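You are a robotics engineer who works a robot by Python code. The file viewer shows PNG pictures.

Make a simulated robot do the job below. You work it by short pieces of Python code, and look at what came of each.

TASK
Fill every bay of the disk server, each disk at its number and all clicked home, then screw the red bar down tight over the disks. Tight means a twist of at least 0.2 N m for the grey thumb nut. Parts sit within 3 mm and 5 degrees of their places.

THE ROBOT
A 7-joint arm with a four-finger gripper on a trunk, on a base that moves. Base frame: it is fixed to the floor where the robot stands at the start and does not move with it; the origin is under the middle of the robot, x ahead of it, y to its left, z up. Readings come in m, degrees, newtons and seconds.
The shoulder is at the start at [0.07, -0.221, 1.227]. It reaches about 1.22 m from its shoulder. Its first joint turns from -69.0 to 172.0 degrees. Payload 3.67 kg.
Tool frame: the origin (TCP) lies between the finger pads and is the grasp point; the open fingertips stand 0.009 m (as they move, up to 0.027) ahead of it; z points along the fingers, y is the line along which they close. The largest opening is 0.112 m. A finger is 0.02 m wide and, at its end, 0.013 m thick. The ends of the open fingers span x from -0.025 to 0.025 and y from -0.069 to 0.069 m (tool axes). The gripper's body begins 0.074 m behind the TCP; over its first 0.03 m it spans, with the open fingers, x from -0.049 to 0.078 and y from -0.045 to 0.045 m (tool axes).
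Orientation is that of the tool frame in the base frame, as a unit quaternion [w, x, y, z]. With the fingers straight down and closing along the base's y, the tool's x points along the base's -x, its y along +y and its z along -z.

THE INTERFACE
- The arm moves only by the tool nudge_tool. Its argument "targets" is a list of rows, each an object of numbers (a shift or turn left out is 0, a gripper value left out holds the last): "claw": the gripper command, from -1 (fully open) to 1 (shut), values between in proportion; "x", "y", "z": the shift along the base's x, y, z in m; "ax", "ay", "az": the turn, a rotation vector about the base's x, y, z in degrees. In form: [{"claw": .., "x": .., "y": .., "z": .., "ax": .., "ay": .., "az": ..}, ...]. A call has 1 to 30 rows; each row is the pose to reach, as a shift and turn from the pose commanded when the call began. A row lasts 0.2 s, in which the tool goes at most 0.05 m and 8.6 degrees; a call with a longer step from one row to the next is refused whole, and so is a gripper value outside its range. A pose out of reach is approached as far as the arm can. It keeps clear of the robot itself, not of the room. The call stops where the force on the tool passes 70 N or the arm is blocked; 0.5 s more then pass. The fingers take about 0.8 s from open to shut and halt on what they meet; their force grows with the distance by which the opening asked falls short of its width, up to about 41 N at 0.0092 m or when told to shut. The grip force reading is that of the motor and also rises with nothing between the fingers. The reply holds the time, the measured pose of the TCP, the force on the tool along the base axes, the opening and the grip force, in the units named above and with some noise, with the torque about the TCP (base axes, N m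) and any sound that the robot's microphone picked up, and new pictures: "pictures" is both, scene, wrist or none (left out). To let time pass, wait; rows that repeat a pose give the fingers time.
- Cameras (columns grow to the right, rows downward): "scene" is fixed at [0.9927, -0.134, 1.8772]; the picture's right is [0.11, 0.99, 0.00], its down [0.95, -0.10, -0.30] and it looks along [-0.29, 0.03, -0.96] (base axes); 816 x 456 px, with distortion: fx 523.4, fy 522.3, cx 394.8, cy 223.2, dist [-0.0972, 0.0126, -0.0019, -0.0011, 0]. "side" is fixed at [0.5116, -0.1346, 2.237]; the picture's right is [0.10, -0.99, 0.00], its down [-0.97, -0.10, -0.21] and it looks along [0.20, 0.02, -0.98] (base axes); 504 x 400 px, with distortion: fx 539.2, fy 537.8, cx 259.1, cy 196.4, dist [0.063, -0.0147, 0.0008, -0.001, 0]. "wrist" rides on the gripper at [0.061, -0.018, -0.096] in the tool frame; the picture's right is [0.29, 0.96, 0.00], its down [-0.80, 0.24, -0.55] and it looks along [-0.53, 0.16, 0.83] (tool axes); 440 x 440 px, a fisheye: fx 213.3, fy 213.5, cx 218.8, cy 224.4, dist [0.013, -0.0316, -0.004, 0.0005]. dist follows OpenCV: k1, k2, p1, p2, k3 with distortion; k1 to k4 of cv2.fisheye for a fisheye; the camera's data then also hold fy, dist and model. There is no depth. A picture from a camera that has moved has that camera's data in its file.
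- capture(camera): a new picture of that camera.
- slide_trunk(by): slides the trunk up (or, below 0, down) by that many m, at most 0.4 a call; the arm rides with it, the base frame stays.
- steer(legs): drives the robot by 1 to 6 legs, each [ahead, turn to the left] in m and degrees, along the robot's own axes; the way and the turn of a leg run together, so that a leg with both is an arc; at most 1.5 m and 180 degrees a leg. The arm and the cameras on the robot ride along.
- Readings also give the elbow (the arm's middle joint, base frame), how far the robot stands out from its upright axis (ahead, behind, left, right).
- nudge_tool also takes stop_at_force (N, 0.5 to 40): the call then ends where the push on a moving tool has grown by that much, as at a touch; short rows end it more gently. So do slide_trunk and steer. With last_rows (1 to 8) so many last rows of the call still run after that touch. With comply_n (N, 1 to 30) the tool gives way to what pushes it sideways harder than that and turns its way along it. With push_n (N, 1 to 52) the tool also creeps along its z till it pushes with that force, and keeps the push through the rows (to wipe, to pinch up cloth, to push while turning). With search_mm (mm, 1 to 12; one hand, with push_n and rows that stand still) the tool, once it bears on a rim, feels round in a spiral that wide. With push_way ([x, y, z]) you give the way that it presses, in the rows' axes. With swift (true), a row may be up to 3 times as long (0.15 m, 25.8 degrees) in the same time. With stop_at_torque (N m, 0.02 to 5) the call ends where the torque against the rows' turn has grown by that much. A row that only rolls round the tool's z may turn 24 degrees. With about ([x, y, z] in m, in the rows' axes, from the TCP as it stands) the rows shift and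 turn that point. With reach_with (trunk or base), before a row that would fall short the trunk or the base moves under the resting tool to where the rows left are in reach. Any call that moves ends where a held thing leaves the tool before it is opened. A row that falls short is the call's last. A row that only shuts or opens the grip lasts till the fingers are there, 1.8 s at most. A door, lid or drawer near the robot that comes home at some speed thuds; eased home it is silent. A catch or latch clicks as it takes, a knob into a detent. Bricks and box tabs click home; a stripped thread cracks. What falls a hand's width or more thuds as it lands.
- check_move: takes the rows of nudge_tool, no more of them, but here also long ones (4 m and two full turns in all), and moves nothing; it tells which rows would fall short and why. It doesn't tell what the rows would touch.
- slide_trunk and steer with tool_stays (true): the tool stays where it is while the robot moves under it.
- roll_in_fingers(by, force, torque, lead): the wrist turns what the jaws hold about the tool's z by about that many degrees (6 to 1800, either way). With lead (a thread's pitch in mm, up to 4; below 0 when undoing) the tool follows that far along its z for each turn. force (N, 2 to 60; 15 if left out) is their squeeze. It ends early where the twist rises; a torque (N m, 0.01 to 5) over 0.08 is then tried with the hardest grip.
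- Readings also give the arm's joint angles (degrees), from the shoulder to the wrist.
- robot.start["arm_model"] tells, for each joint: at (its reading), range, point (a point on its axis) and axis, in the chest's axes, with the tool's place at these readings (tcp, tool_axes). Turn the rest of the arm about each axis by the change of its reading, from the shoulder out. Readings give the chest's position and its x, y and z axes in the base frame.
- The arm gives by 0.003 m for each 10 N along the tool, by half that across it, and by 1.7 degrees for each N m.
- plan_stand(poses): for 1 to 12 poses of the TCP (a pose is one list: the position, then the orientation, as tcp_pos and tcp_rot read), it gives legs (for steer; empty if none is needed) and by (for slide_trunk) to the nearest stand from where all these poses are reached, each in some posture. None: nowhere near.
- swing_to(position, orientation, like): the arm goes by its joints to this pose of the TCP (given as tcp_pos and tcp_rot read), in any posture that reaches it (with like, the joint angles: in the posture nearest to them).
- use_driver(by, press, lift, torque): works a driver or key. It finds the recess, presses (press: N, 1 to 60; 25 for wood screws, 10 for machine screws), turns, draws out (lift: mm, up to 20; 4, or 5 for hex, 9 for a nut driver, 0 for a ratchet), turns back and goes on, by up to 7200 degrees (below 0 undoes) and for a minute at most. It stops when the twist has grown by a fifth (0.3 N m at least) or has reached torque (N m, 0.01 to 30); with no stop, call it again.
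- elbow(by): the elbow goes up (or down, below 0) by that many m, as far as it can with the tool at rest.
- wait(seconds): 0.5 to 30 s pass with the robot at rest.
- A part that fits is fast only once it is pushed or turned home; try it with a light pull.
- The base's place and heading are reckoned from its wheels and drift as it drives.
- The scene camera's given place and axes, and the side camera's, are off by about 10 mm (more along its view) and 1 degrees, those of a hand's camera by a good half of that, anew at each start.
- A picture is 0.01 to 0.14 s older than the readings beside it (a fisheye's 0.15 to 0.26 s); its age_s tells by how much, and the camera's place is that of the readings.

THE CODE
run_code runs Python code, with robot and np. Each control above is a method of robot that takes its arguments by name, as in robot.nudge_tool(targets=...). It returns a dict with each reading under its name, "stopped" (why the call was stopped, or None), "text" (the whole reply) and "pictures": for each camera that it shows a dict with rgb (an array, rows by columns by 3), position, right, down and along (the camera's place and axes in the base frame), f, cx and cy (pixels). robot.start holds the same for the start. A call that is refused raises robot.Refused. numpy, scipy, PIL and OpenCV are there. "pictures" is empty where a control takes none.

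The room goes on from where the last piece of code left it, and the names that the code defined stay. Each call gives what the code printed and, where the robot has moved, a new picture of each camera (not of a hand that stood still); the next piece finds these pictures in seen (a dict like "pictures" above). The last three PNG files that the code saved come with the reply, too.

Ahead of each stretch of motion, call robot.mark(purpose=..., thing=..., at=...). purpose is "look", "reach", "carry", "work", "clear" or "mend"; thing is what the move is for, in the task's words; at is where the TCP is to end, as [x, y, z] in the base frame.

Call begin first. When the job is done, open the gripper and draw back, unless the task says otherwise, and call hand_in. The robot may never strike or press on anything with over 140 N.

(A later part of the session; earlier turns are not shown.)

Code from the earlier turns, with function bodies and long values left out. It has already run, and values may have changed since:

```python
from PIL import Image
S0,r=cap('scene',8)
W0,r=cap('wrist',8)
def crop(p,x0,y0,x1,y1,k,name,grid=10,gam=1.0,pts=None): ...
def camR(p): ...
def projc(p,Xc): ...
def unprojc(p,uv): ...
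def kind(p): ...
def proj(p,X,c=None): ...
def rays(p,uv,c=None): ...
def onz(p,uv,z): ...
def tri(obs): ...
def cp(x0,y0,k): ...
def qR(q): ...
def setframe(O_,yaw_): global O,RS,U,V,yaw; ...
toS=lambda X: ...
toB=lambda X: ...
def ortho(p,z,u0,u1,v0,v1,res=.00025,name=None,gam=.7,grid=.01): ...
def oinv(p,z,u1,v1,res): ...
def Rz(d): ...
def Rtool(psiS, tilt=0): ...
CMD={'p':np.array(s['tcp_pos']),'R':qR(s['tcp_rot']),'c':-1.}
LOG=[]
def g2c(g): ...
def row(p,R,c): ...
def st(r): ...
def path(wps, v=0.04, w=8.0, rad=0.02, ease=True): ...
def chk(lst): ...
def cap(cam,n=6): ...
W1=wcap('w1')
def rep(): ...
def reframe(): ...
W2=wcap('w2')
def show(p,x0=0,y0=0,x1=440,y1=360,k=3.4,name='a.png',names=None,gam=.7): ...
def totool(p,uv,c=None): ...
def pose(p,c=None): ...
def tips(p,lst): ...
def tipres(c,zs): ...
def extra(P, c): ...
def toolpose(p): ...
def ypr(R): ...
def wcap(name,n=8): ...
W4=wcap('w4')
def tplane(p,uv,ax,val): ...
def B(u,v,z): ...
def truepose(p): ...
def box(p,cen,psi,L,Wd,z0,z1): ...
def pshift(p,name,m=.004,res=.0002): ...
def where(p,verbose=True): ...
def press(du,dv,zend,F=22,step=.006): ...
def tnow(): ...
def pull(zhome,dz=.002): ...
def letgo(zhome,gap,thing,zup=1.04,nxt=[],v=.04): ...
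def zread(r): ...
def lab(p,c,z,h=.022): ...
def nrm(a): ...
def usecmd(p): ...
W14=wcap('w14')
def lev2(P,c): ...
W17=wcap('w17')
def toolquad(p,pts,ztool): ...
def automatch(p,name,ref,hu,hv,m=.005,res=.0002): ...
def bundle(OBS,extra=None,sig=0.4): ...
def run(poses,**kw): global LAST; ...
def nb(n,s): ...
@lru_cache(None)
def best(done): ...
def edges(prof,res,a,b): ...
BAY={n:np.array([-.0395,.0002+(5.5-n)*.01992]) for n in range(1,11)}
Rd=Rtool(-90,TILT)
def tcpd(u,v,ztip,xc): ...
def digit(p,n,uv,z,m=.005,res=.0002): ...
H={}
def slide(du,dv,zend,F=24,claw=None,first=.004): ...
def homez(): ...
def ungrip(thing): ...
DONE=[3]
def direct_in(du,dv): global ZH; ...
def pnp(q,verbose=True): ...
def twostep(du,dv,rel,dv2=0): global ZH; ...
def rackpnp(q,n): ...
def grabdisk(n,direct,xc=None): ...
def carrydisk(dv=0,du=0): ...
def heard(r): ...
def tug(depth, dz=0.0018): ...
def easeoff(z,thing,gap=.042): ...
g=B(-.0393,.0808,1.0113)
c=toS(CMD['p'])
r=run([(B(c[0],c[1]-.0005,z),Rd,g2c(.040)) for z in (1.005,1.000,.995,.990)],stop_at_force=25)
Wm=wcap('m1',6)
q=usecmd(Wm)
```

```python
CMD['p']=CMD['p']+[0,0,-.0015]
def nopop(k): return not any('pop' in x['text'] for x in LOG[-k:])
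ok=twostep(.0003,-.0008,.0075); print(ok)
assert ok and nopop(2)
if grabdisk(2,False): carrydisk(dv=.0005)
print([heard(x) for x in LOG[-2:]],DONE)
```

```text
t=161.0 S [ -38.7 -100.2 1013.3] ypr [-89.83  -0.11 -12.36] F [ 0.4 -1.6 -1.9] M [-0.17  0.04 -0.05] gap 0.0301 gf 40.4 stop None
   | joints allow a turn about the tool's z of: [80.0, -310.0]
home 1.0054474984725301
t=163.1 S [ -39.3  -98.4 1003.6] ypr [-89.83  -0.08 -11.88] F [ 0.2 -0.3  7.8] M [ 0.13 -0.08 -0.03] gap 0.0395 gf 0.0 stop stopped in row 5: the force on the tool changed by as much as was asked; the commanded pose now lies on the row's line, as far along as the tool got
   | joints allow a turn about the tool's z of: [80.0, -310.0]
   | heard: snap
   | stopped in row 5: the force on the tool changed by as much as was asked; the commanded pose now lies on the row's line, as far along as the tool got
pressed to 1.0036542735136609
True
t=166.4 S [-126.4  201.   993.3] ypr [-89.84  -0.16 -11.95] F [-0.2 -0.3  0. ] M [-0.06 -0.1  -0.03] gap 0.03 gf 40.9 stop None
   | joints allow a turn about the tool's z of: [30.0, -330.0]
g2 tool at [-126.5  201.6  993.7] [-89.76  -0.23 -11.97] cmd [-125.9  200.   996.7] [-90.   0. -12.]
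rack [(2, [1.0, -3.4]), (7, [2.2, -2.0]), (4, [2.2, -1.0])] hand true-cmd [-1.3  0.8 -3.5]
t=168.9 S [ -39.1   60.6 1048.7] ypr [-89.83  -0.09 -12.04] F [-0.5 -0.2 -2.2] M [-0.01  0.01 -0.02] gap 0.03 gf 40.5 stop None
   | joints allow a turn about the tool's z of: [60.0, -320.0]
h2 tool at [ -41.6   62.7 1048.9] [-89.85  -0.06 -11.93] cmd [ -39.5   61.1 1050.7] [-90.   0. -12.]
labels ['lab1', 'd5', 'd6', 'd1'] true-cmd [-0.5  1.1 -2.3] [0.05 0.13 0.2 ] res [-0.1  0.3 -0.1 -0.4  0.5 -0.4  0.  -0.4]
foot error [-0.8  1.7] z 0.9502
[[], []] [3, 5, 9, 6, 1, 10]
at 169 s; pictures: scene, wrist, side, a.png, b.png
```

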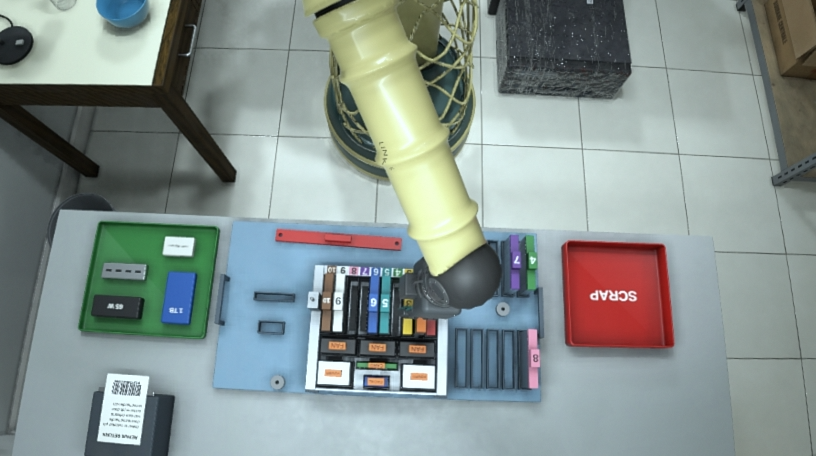

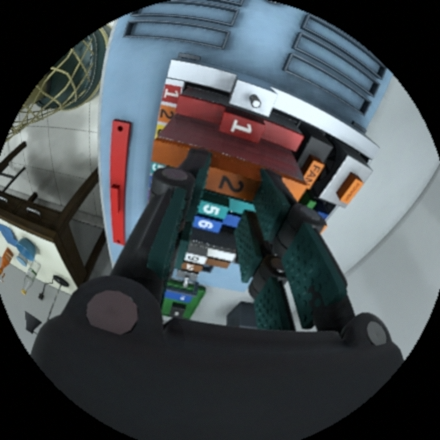

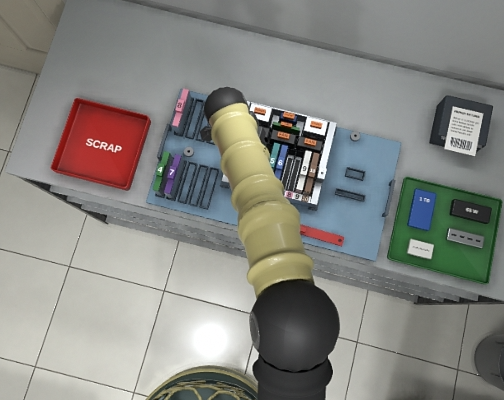

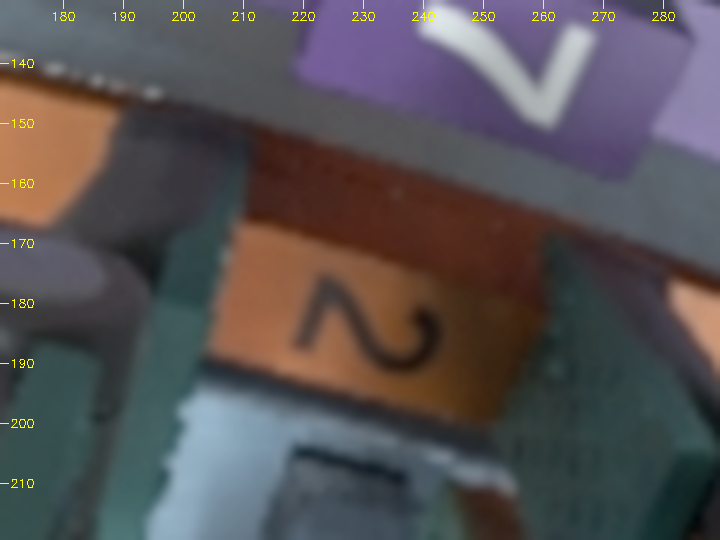

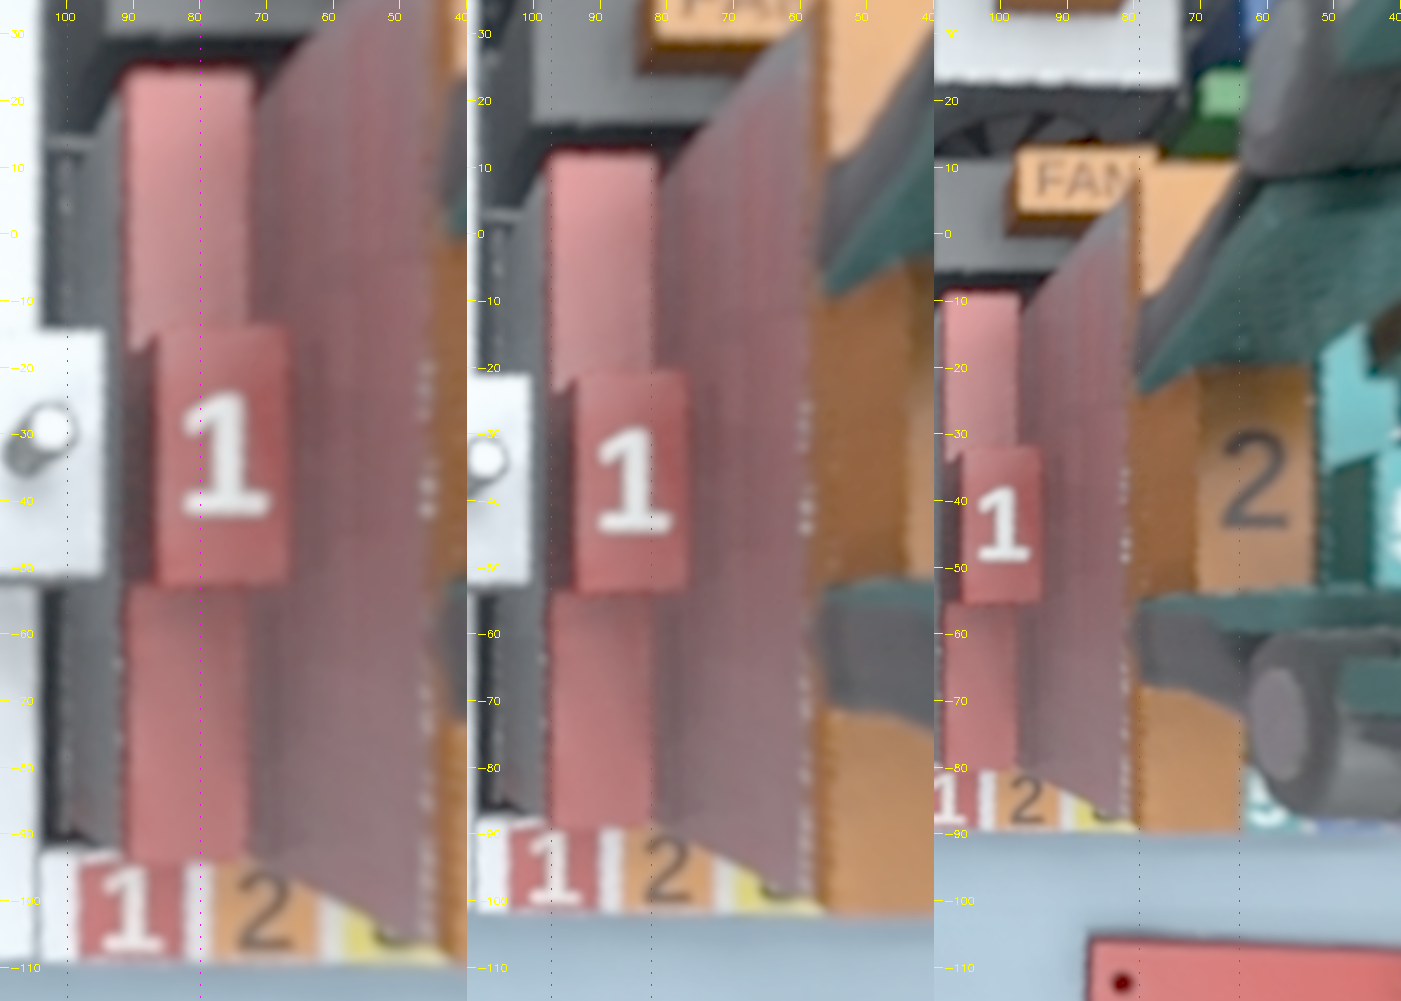

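```python
run0=run
def run(poses,**kw):
    r=run0(poses,**kw)
    if r['stopped'] and r['force'][2]>0: CMD['p']=CMD['p']-[0,0,r['force'][2]*.00033]
    return r
CMD['p']=CMD['p']+[0,0,-.0023]
ok=twostep(.0004,-.0015,.007); print(ok)
assert ok and nopop(2)
if grabdisk(7,False): carrydisk(dv=.0002)
print([heard(x) for x in LOG[-2:]],DONE)
```

```text
t=170.9 S [ -39.2   60.8 1010.3] ypr [-89.83  -0.08 -11.88] F [ 0.2  0.9 -2.6] M [ 0.03 -0.1   0.02] gap 0.03 gf 41.1 stop None
   | joints allow a turn about the tool's z of: [60.0, -320.0]
home 1.0054474984725301
t=172.9 S [ -38.1   60.1 1003.1] ypr [-89.75  -0.16 -11.78] F [-2.4 -0.3  3.1] M [0.02 0.   0.05] gap 0.0366 gf 6.8 stop stopped in row 5: the force on the tool changed by as much as was asked; the commanded pose now lies on the row's line, as far along as the tool got
   | joints allow a turn about the tool's z of: [60.0, -320.0]
   | heard: snap
   | stopped in row 5: the force on the tool changed by as much as was asked; the commanded pose now lies on the row's line, as far along as the tool got
pressed to 1.0029347677337144
True
t=176.2 S [-125.9  229.4  994.6] ypr [-89.76  -0.18 -12.12] F [-0.5  0.   0. ] M [ 0.02 -0.02 -0.01] gap 0.0303 gf 40.8 stop None
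   | joints allow a turn about the tool's z of: [20.0, -330.0]
g7 tool at [-127.4  230.7  995.7] [-89.8   -0.05 -12.09] cmd [-125.9  228.9  996.7] [-90.   0. -12.]
rack [(7, [0.8, -2.0]), (4, [1.2, -1.2])] hand true-cmd [-0.6  0.5 -2.1]
t=179.3 S [ -39.6  -39.4 1049.2] ypr [-89.76  -0.18 -12.12] F [-0.1  0.3 -2.2] M [ 0.04 -0.05  0.01] gap 0.0303 gf 40.9 stop None
   | joints allow a turn about the tool's z of: [70.0, -310.0]
h7 tool at [ -39.2  -38.1 1049.3] [-89.7   -0.04 -12.1 ] cmd [ -39.5  -39.1 1050.7] [-90.   0. -12.]
labels ['lab2', 'd5', 'd6', 'd10', 'd2'] true-cmd [-0.  -0.8 -3.2] [-0.04  0.2   0.36] res [-0.   0.1 -0.3 -0.   0.8 -0.2  0.5 -0.2 -0.4  0.2]
foot error [-0.3 -0.7] z 0.9479
[[], []] [3, 5, 9, 6, 1, 10, 2]
at 179 s; pictures: scene, wrist, side, a.png, b.png
```

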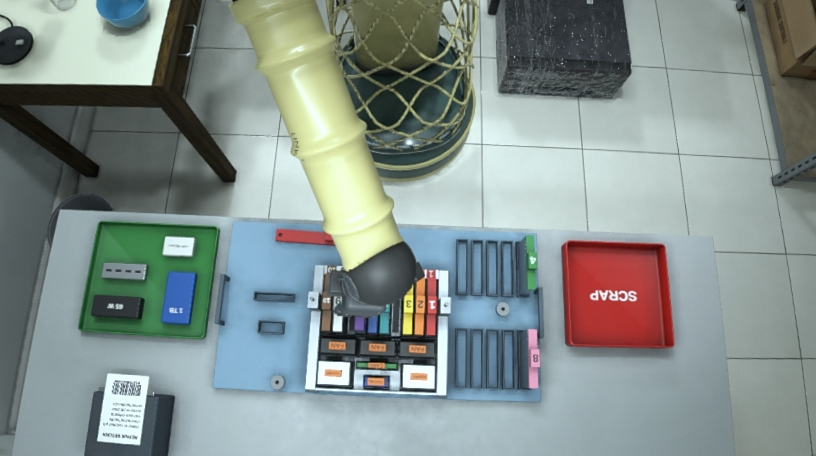

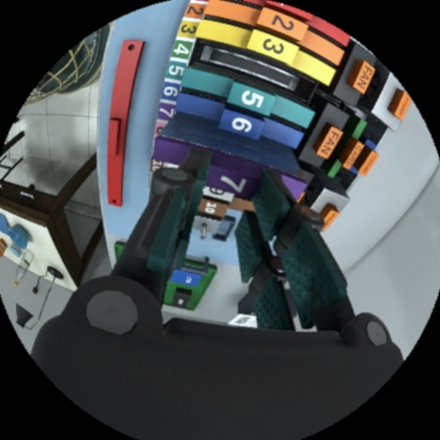

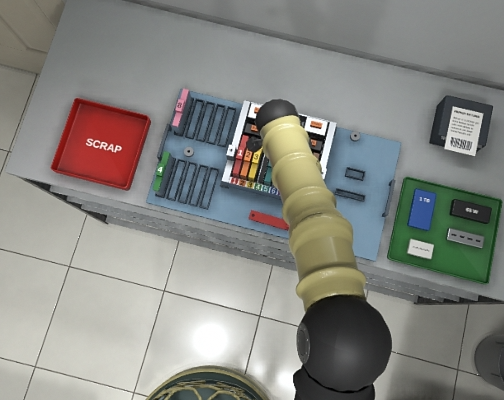

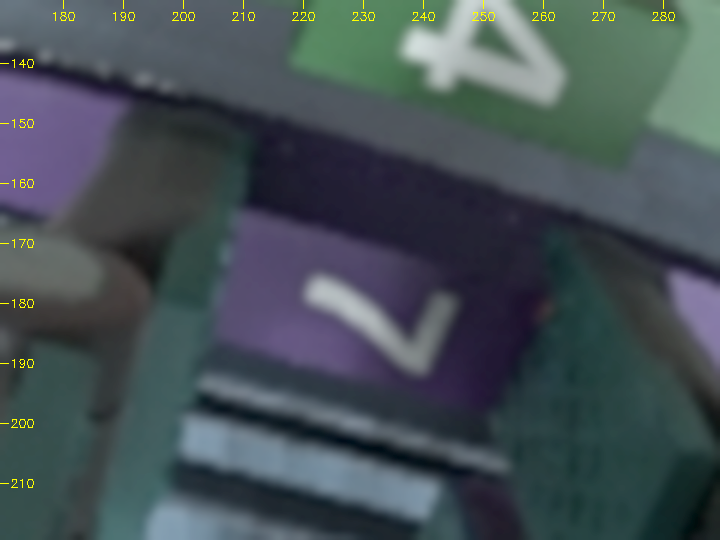

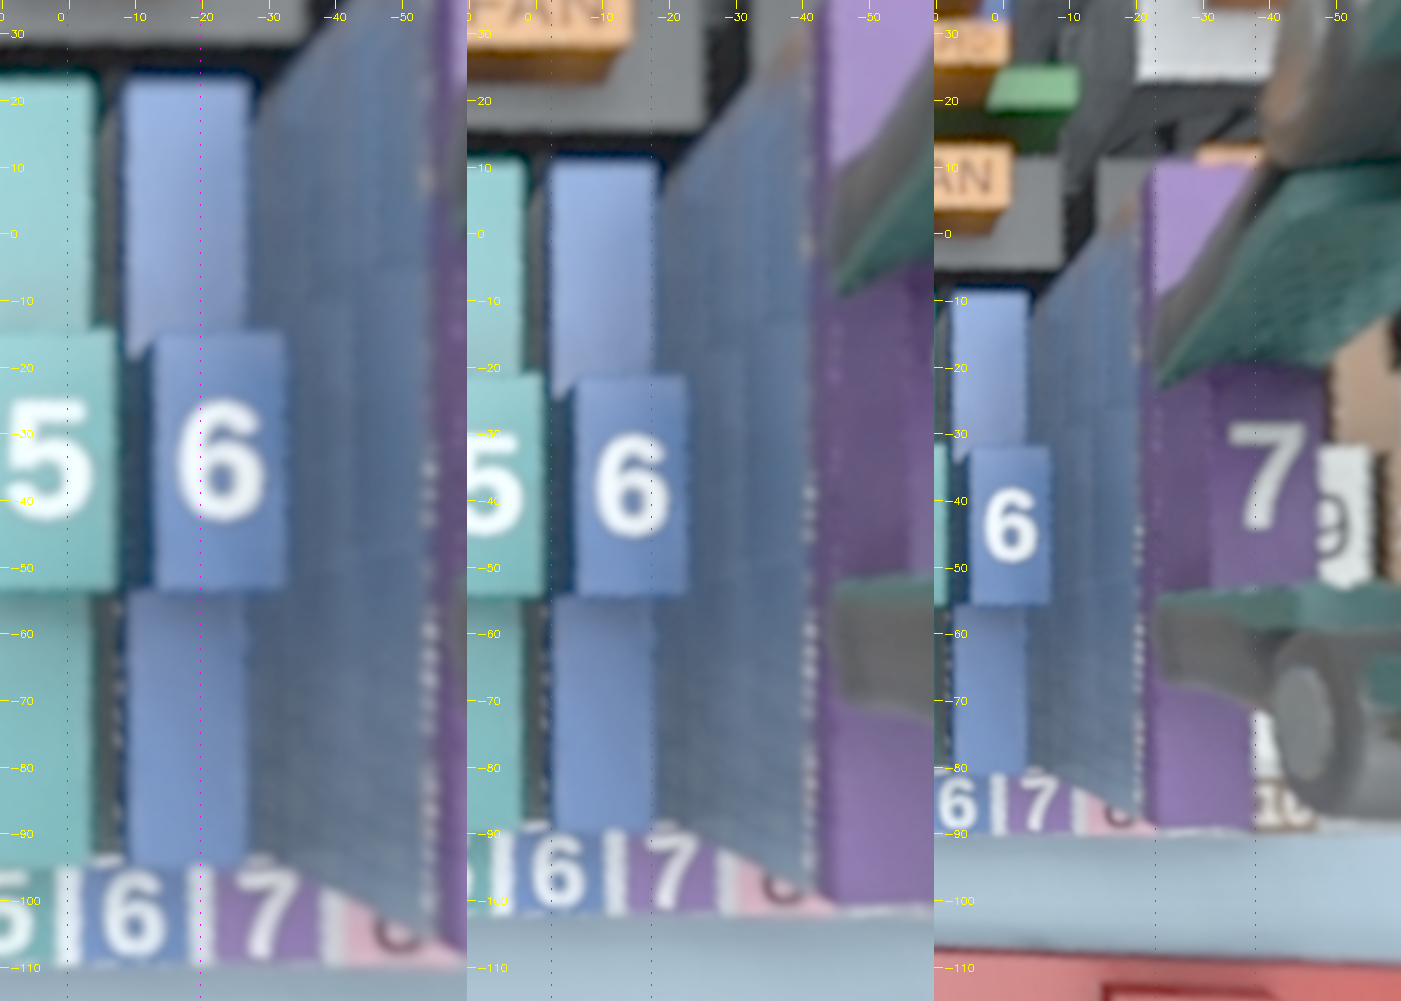

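```python
CMD['p']=CMD['p']+[0,0,-.0016]
ok=twostep(.0001,.0004,.0048); print(ok)
assert ok and nopop(2)
if grabdisk(4,False): carrydisk(dv=0)
print([heard(x) for x in LOG[-2:]],DONE)
```

```text
t=181.3 S [ -39.3  -38.9 1009. ] ypr [-89.75  -0.02 -12.14] F [-0.8 -0.  -0.9] M [-0.03  0.04  0.02] gap 0.0303 gf 41.0 stop None
   | joints allow a turn about the tool's z of: [70.0, -310.0]
home 1.0054474984725301
t=183.3 S [ -38.5  -40.  1002.9] ypr [-89.83  -0.08 -11.88] F [-0.  -1.1  6.6] M [0.08 0.08 0.01] gap 0.0399 gf 0.0 stop stopped in row 5: the force on the tool changed by as much as was asked; the commanded pose now lies on the row's line, as far along as the tool got
   | joints allow a turn about the tool's z of: [70.0, -310.0]
   | heard: snap
   | stopped in row 5: the force on the tool changed by as much as was asked; the commanded pose now lies on the row's line, as far along as the tool got
pressed to 1.0027988604062854
True
t=186.7 S [-125.7  257.9  995.6] ypr [-89.76  -0.18 -12.12] F [ 0.5  0.7 -0.2] M [ 0.03 -0.01  0.02] gap 0.0299 gf 40.8 stop None
   | joints allow a turn about the tool's z of: [30.0, -330.0]
g4 tool at [-127.8  258.3  997.3] [-89.89  -0.05 -12.16] cmd [-125.9  257.8  996.7] [-90.   0. -12.]
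rack [(4, [0.2, -1.0])] hand true-cmd [-0.1  0.7 -0.5]
t=189.8 S [ -38.3   20.5 1050.2] ypr [-89.91  -0.02 -12.29] F [ 1.   0.6 -1.7] M [-0.04 -0.04  0.  ] gap 0.0299 gf 41.1 stop None
   | joints allow a turn about the tool's z of: [70.0, -320.0]
h4 tool at [ -40.1   20.2 1051.4] [-89.83  -0.08 -12.33] cmd [ -39.5   20.6 1050.7] [-90.   0. -12.]
labels ['lab2', 'lab1', 'd1', 'd2', 'd7'] true-cmd [-0.  -1.2 -0.3] [-0.16  0.14  0.23] res [-0.2  0.1  0.1  0.1  0.2 -0.1 -0.2 -0.2  0.5 -0.2]
foot error [-0.2 -1.4] z 0.9492
[[], []] [3, 5, 9, 6, 1, 10, 2, 7]
at 190 s; pictures: scene, wrist, side, a.png, b.png
```

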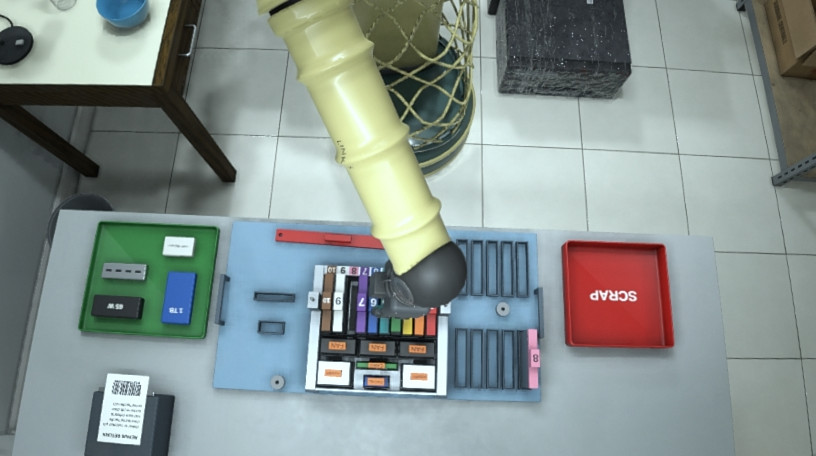

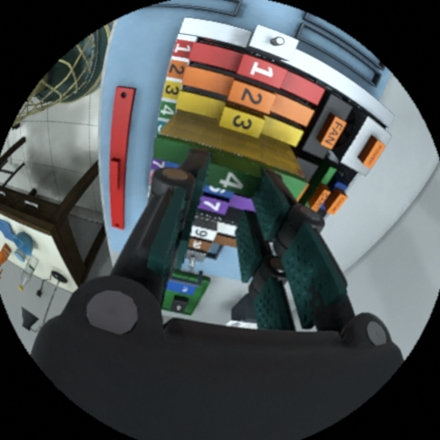

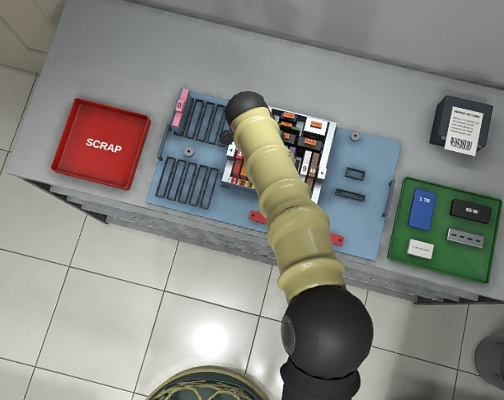

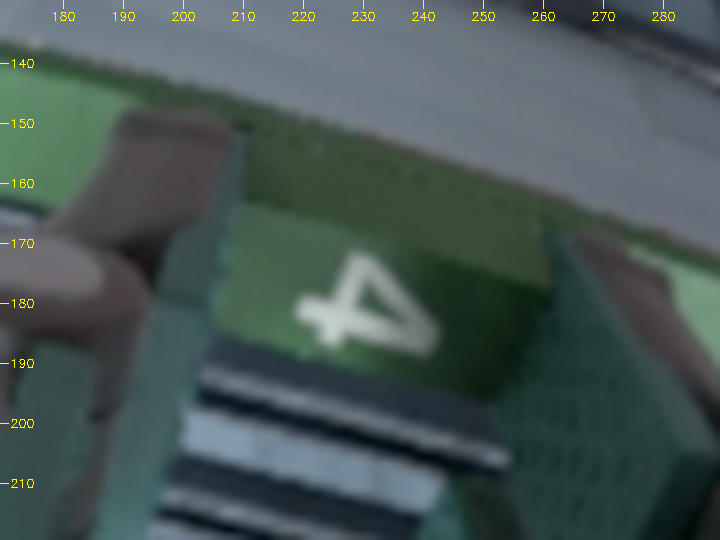

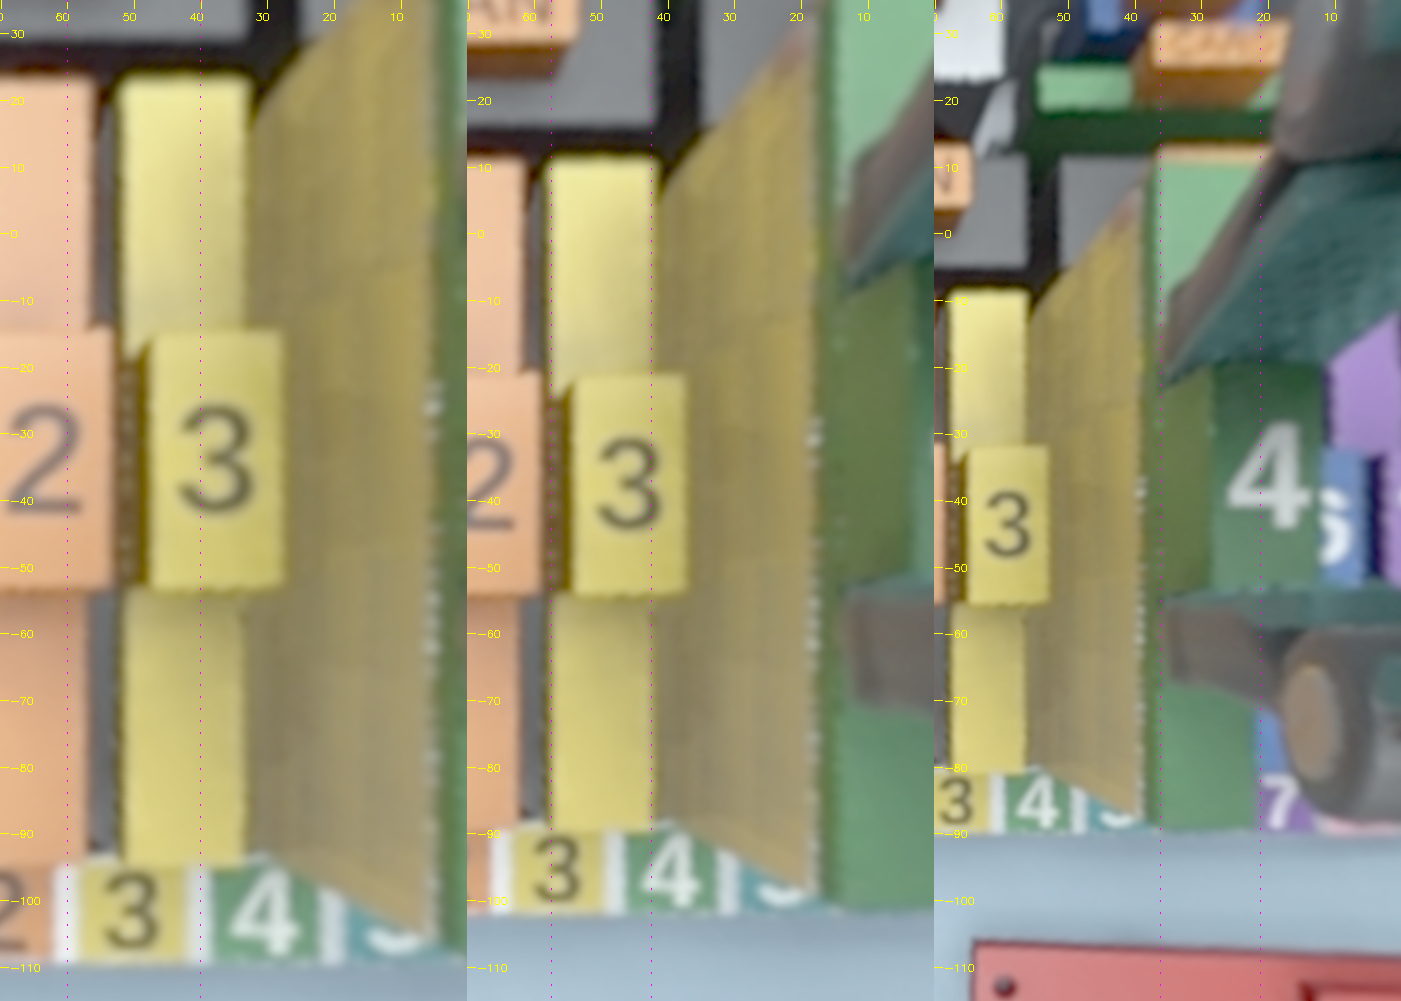

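```python
ok=twostep(0,.0008,.0068); print(ok)
assert ok and nopop(2)
if grabdisk(8,False): carrydisk(dv=.0003)
print([heard(x) for x in LOG[-2:]],DONE)
```

```text
t=192.0 S [ -39.7   19.9 1011.9] ypr [-89.91  -0.02 -12.29] F [ 1.3 -1.5 -2. ] M [-0.18 -0.06 -0.03] gap 0.0299 gf 40.6 stop None
   | joints allow a turn about the tool's z of: [70.0, -320.0]
home 1.0054474984725301
t=194.1 S [ -37.9   20.  1002.4] ypr [-89.83  -0.08 -11.88] F [ 1.  -1.   5.2] M [0.04 0.05 0.03] gap 0.0371 gf 0.0 stop stopped in row 5: the force on the tool changed by as much as was asked; the commanded pose now lies on the row's line, as far along as the tool got
   | joints allow a turn about the tool's z of: [70.0, -320.0]
   | heard: snap
   | stopped in row 5: the force on the tool changed by as much as was asked; the commanded pose now lies on the row's line, as far along as the tool got
pressed to 1.0027217026203603
True
t=197.2 S [ 45.4 258.3 996.9] ypr [-89.97   0.1  -11.89] F [ 0.4 -0.4  0.4] M [-0.02  0.02 -0.05] gap 0.03 gf 40.7 stop None
   | joints allow a turn about the tool's z of: [50.0, -300.0]
g8 tool at [ 42.6 257.7 997.1] [-89.93   0.13 -12.  ] cmd [ 43.9 257.3 996.7] [-90.   0. -12.]
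rack [(8, [0.0, -1.0])] hand true-cmd [ 0.1  0.7 -0.5]
t=200.6 S [ -40.4  -58.9 1049.8] ypr [-89.97   0.1  -11.89] F [ 0.7  0.1 -1.5] M [-0.02 -0.02  0.03] gap 0.03 gf 41.1 stop None
   | joints allow a turn about the tool's z of: [80.0, -310.0]
h8 tool at [ -40.7  -59.  1051.4] [-89.97   0.12 -12.08] cmd [ -39.5  -58.8 1050.7] [-90.   0. -12.]
labels ['lab7', 'd5', 'd6', 'd7', 'd4'] true-cmd [-0.1 -0.  -0.8] [-0.01  0.02  0.07] res [ 0.   0.1 -0.9  0.2  0.2 -0.1  0.3 -0.5 -0.1  0.1]
foot error [-0.2  0.2] z 0.9487
[[], []] [3, 5, 9, 6, 1, 10, 2, 7, 4]
at 201 s; pictures: scene, wrist, side, a.png, b.png
```

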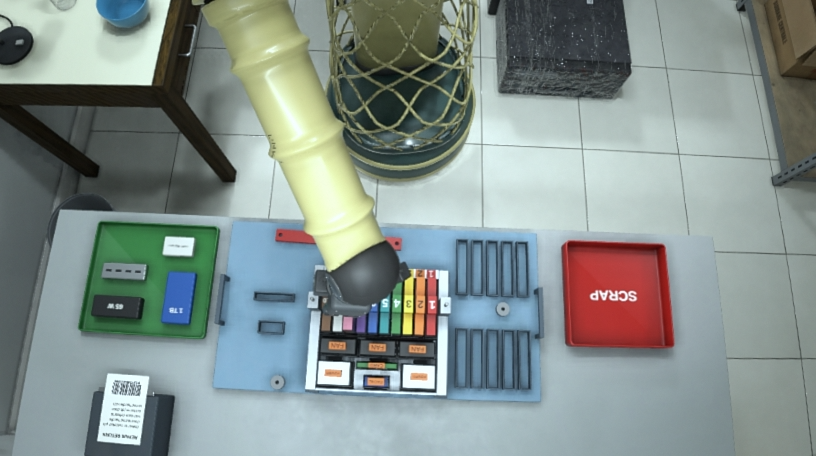

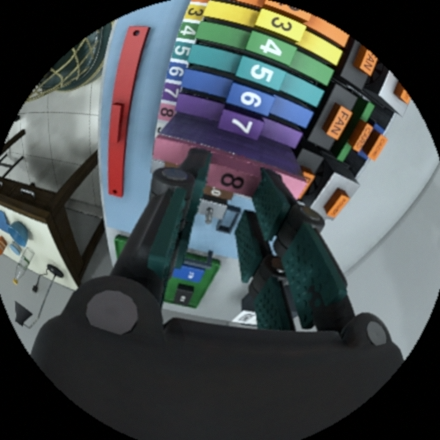

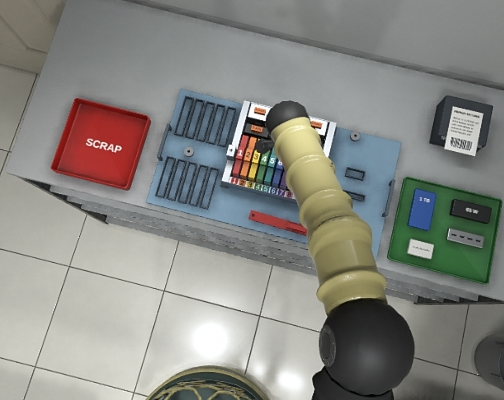

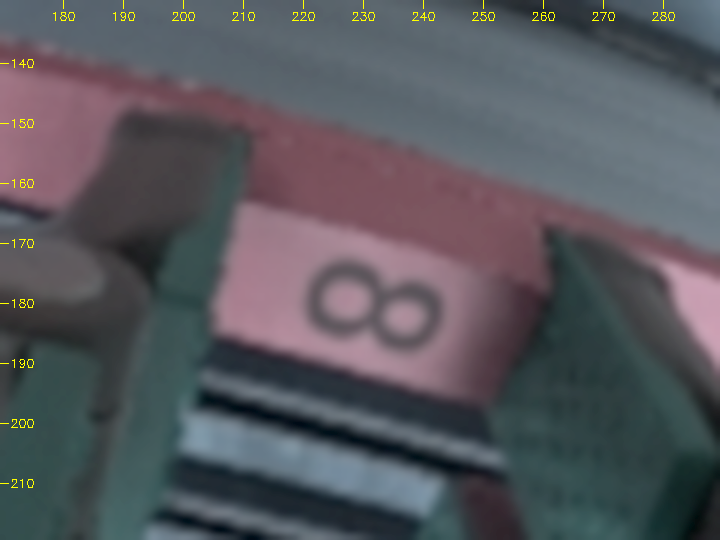

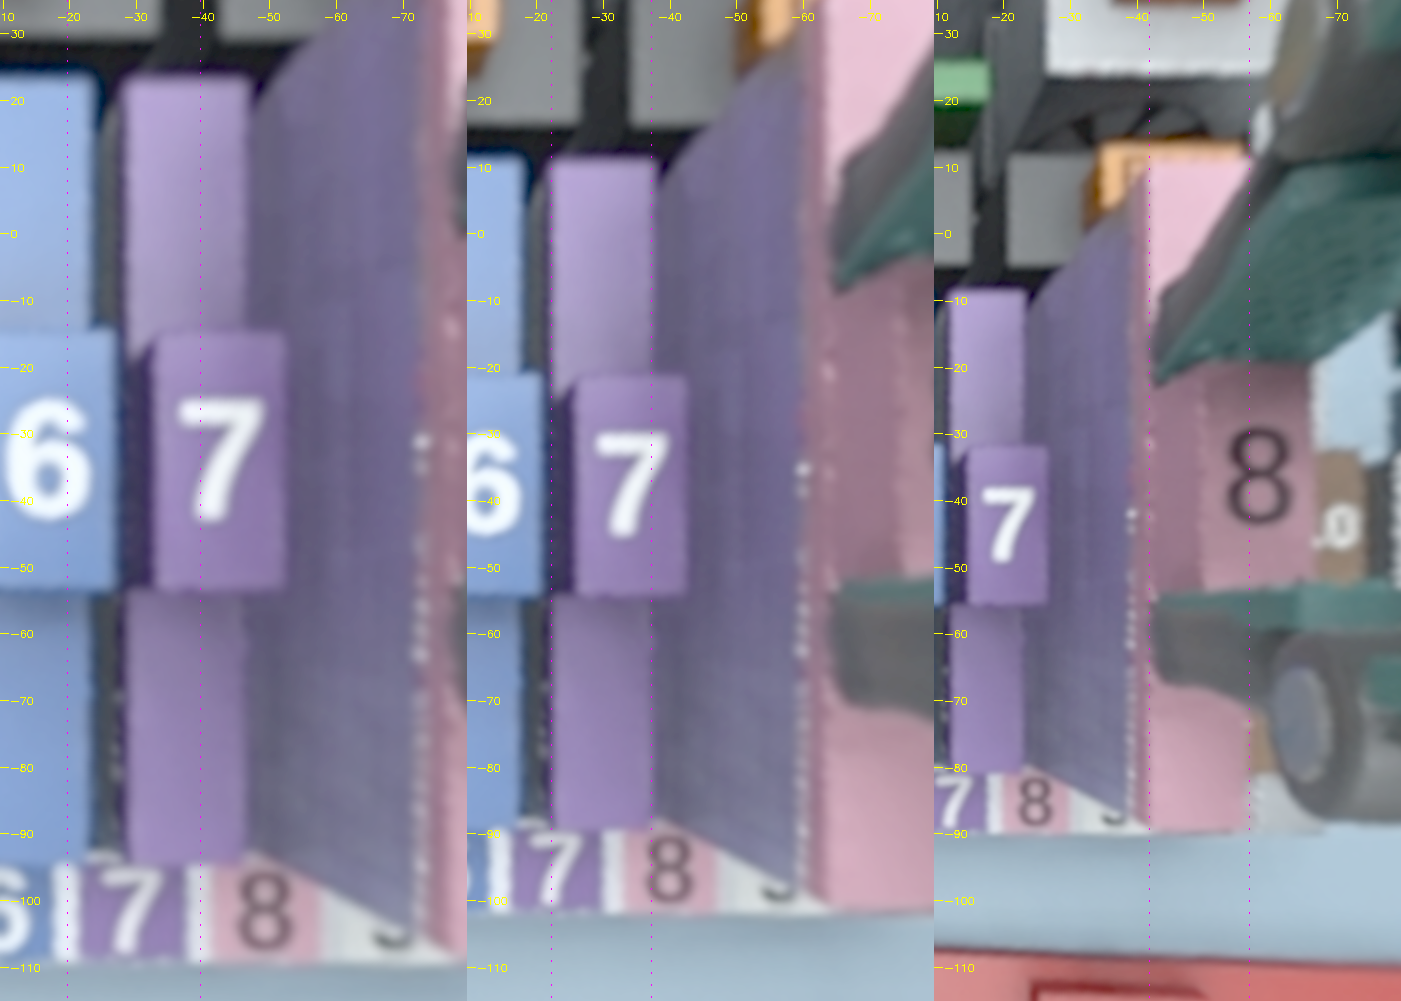

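```python
ok=twostep(0,-.0005,.0068); print(ok,nopop(2))
print([(round(x['clock']),heard(x)[0][7:]) for x in LOG if heard(x)])
ims=[ortho(p,.8995,-.20,-.145,-.22,.05,.00018,gam=.9) for p in (W1,H['qh'],W17,W14)]
Image.fromarray(np.vstack(ims)).save('a.png')
ims=[ortho(p,.912,-.20,-.145,-.135,-.04,.00016,gam=1.2) for p in (W1,H['qh'],W2,W0,S0,W4)]
Image.fromarray(np.vstack([np.hstack(ims[i:i+2]) for i in (0,2,4)])).save('b.png')
```

```text
t=202.6 S [ -38.   -59.2 1011.5] ypr [-89.97   0.09 -12.05] F [-0.1 -0.5 -2. ] M [-0.05 -0.02  0.01] gap 0.03 gf 40.6 stop None
   | joints allow a turn about the tool's z of: [80.0, -310.0]
home 1.0054474984725301
t=204.6 S [ -40.2  -58.4 1002.8] ypr [-89.93  -0.24 -12.04] F [0.4 0.5 4.4] M [ 0.06 -0.02 -0.03] gap 0.04 gf 0.0 stop stopped in row 5: the force on the tool changed by as much as was asked; the commanded pose now lies on the row's line, as far along as the tool got
   | joints allow a turn about the tool's z of: [80.0, -310.0]
   | heard: snap
   | stopped in row 5: the force on the tool changed by as much as was asked; the commanded pose now lies on the row's line, as far along as the tool got
pressed to 1.0027357267677794
True True
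[(12, 'snap'), (21, 'snap'), (32, 'snap'), (44, 'snap'), (57, 'snap'), (72, 'snap'), (83, 'snap'), (92, 'snap'), (102, 'snap'), (113, 'snap'), (122, 'snap'), (123, 'pop'), (134, 'snap'), (137, 'pop'), (140, 'snap'), (140, 'pop'), (144, 'snap'), (148, 'snap'), (151, 'pop'), (152, 'snap'), (163, 'snap'), (173, 'snap'), (183, 'snap'), (194, 'snap'), (205, 'snap')]
at 205 s; pictures: scene, wrist, side, a.png, b.png
```

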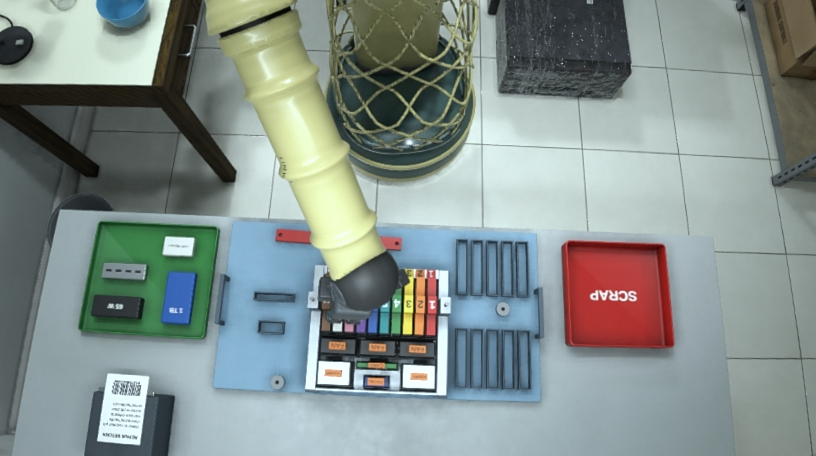

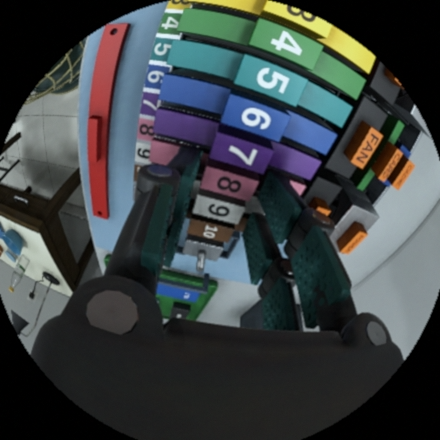

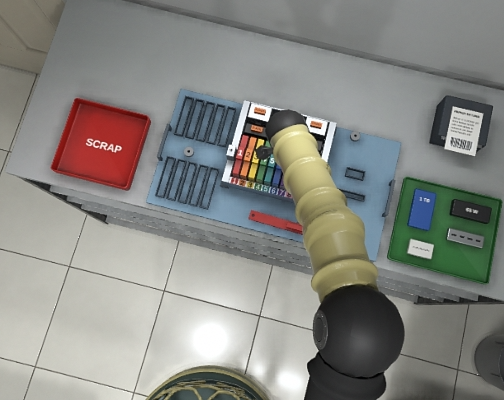

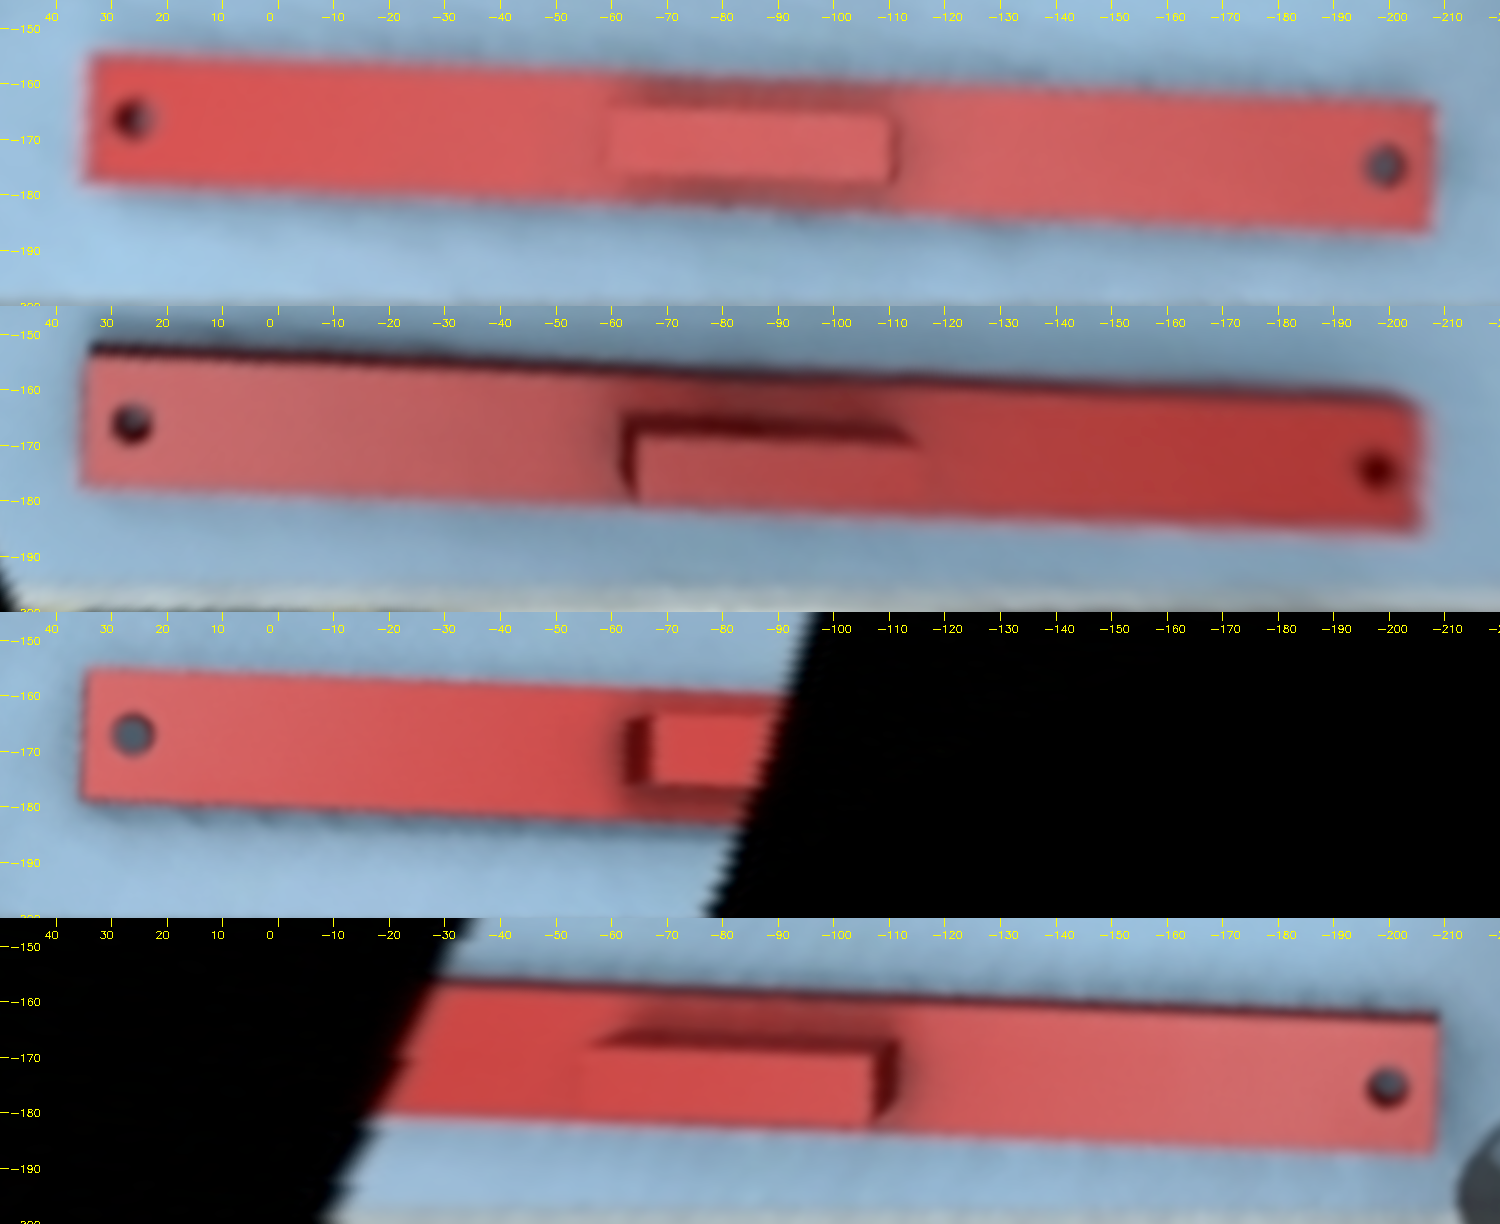

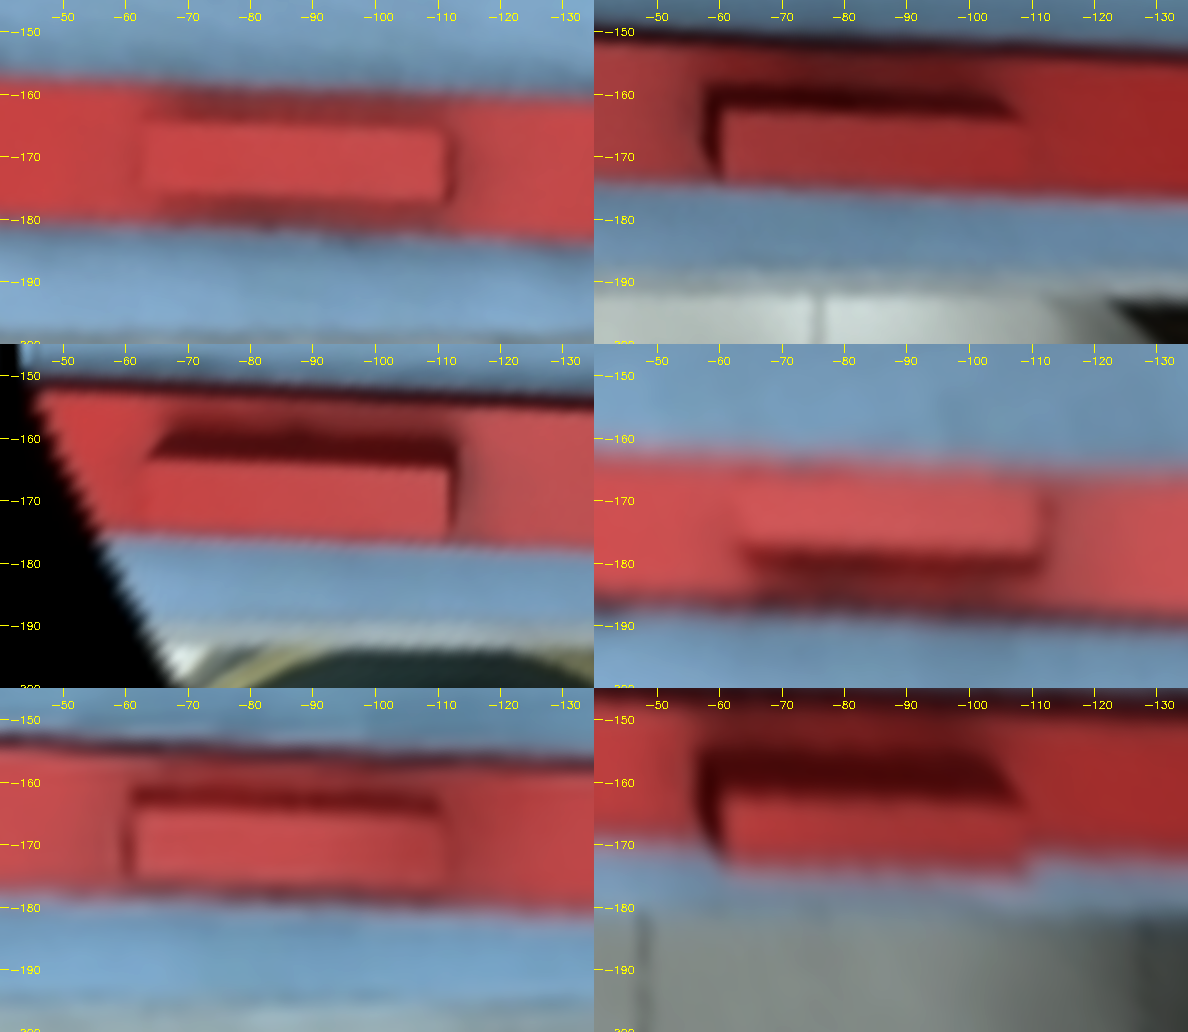

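```python
g=np.array([-.1711,-.0866,.930]); Rg=Rtool(-92.1)
print(chk([(B(g[0],g[1],1.03),Rg),(toB(g),Rg)]))
robot.mark(purpose='reach',thing='red bar',at=toB(g).tolist())
run(path([(np.r_[CMD['p'][:2],1.04],Rd,g2c(.04)),(B(g[0],g[1],1.035),Rg,g2c(.028)),(B(g[0],g[1],.945),Rg,g2c(.028))],v=.04,rad=.02))
Wb=wcap('bar0'); q=usecmd(Wb)
show(q,names=['holeL','holeR','lab1','lab5','lab10','srvNR','srvNL'])
Image.fromarray(ortho(q,.8995,-.20,-.14,-.22,.05,.00018,gam=.9)).save('b.png')
```

```text
every row is in reach
t=206.7 S [-171.9  -86.4  944.6] ypr [-92.14  -0.02  -0.32] F [-0.3  0.3 -0.4] M [-0.    0.02 -0.02] gap 0.0279 gf 0.1 stop None
   | joints allow a turn about the tool's z of: [100.0, -330.0]
bar0 tool at [-173.5  -85.9  945.3] [-92.04  -0.02  -0.27] cmd [-171.1  -86.6  945. ] [-92.1   0.   -0. ]
at 207 s; pictures: scene, wrist, side, a.png, b.png
```

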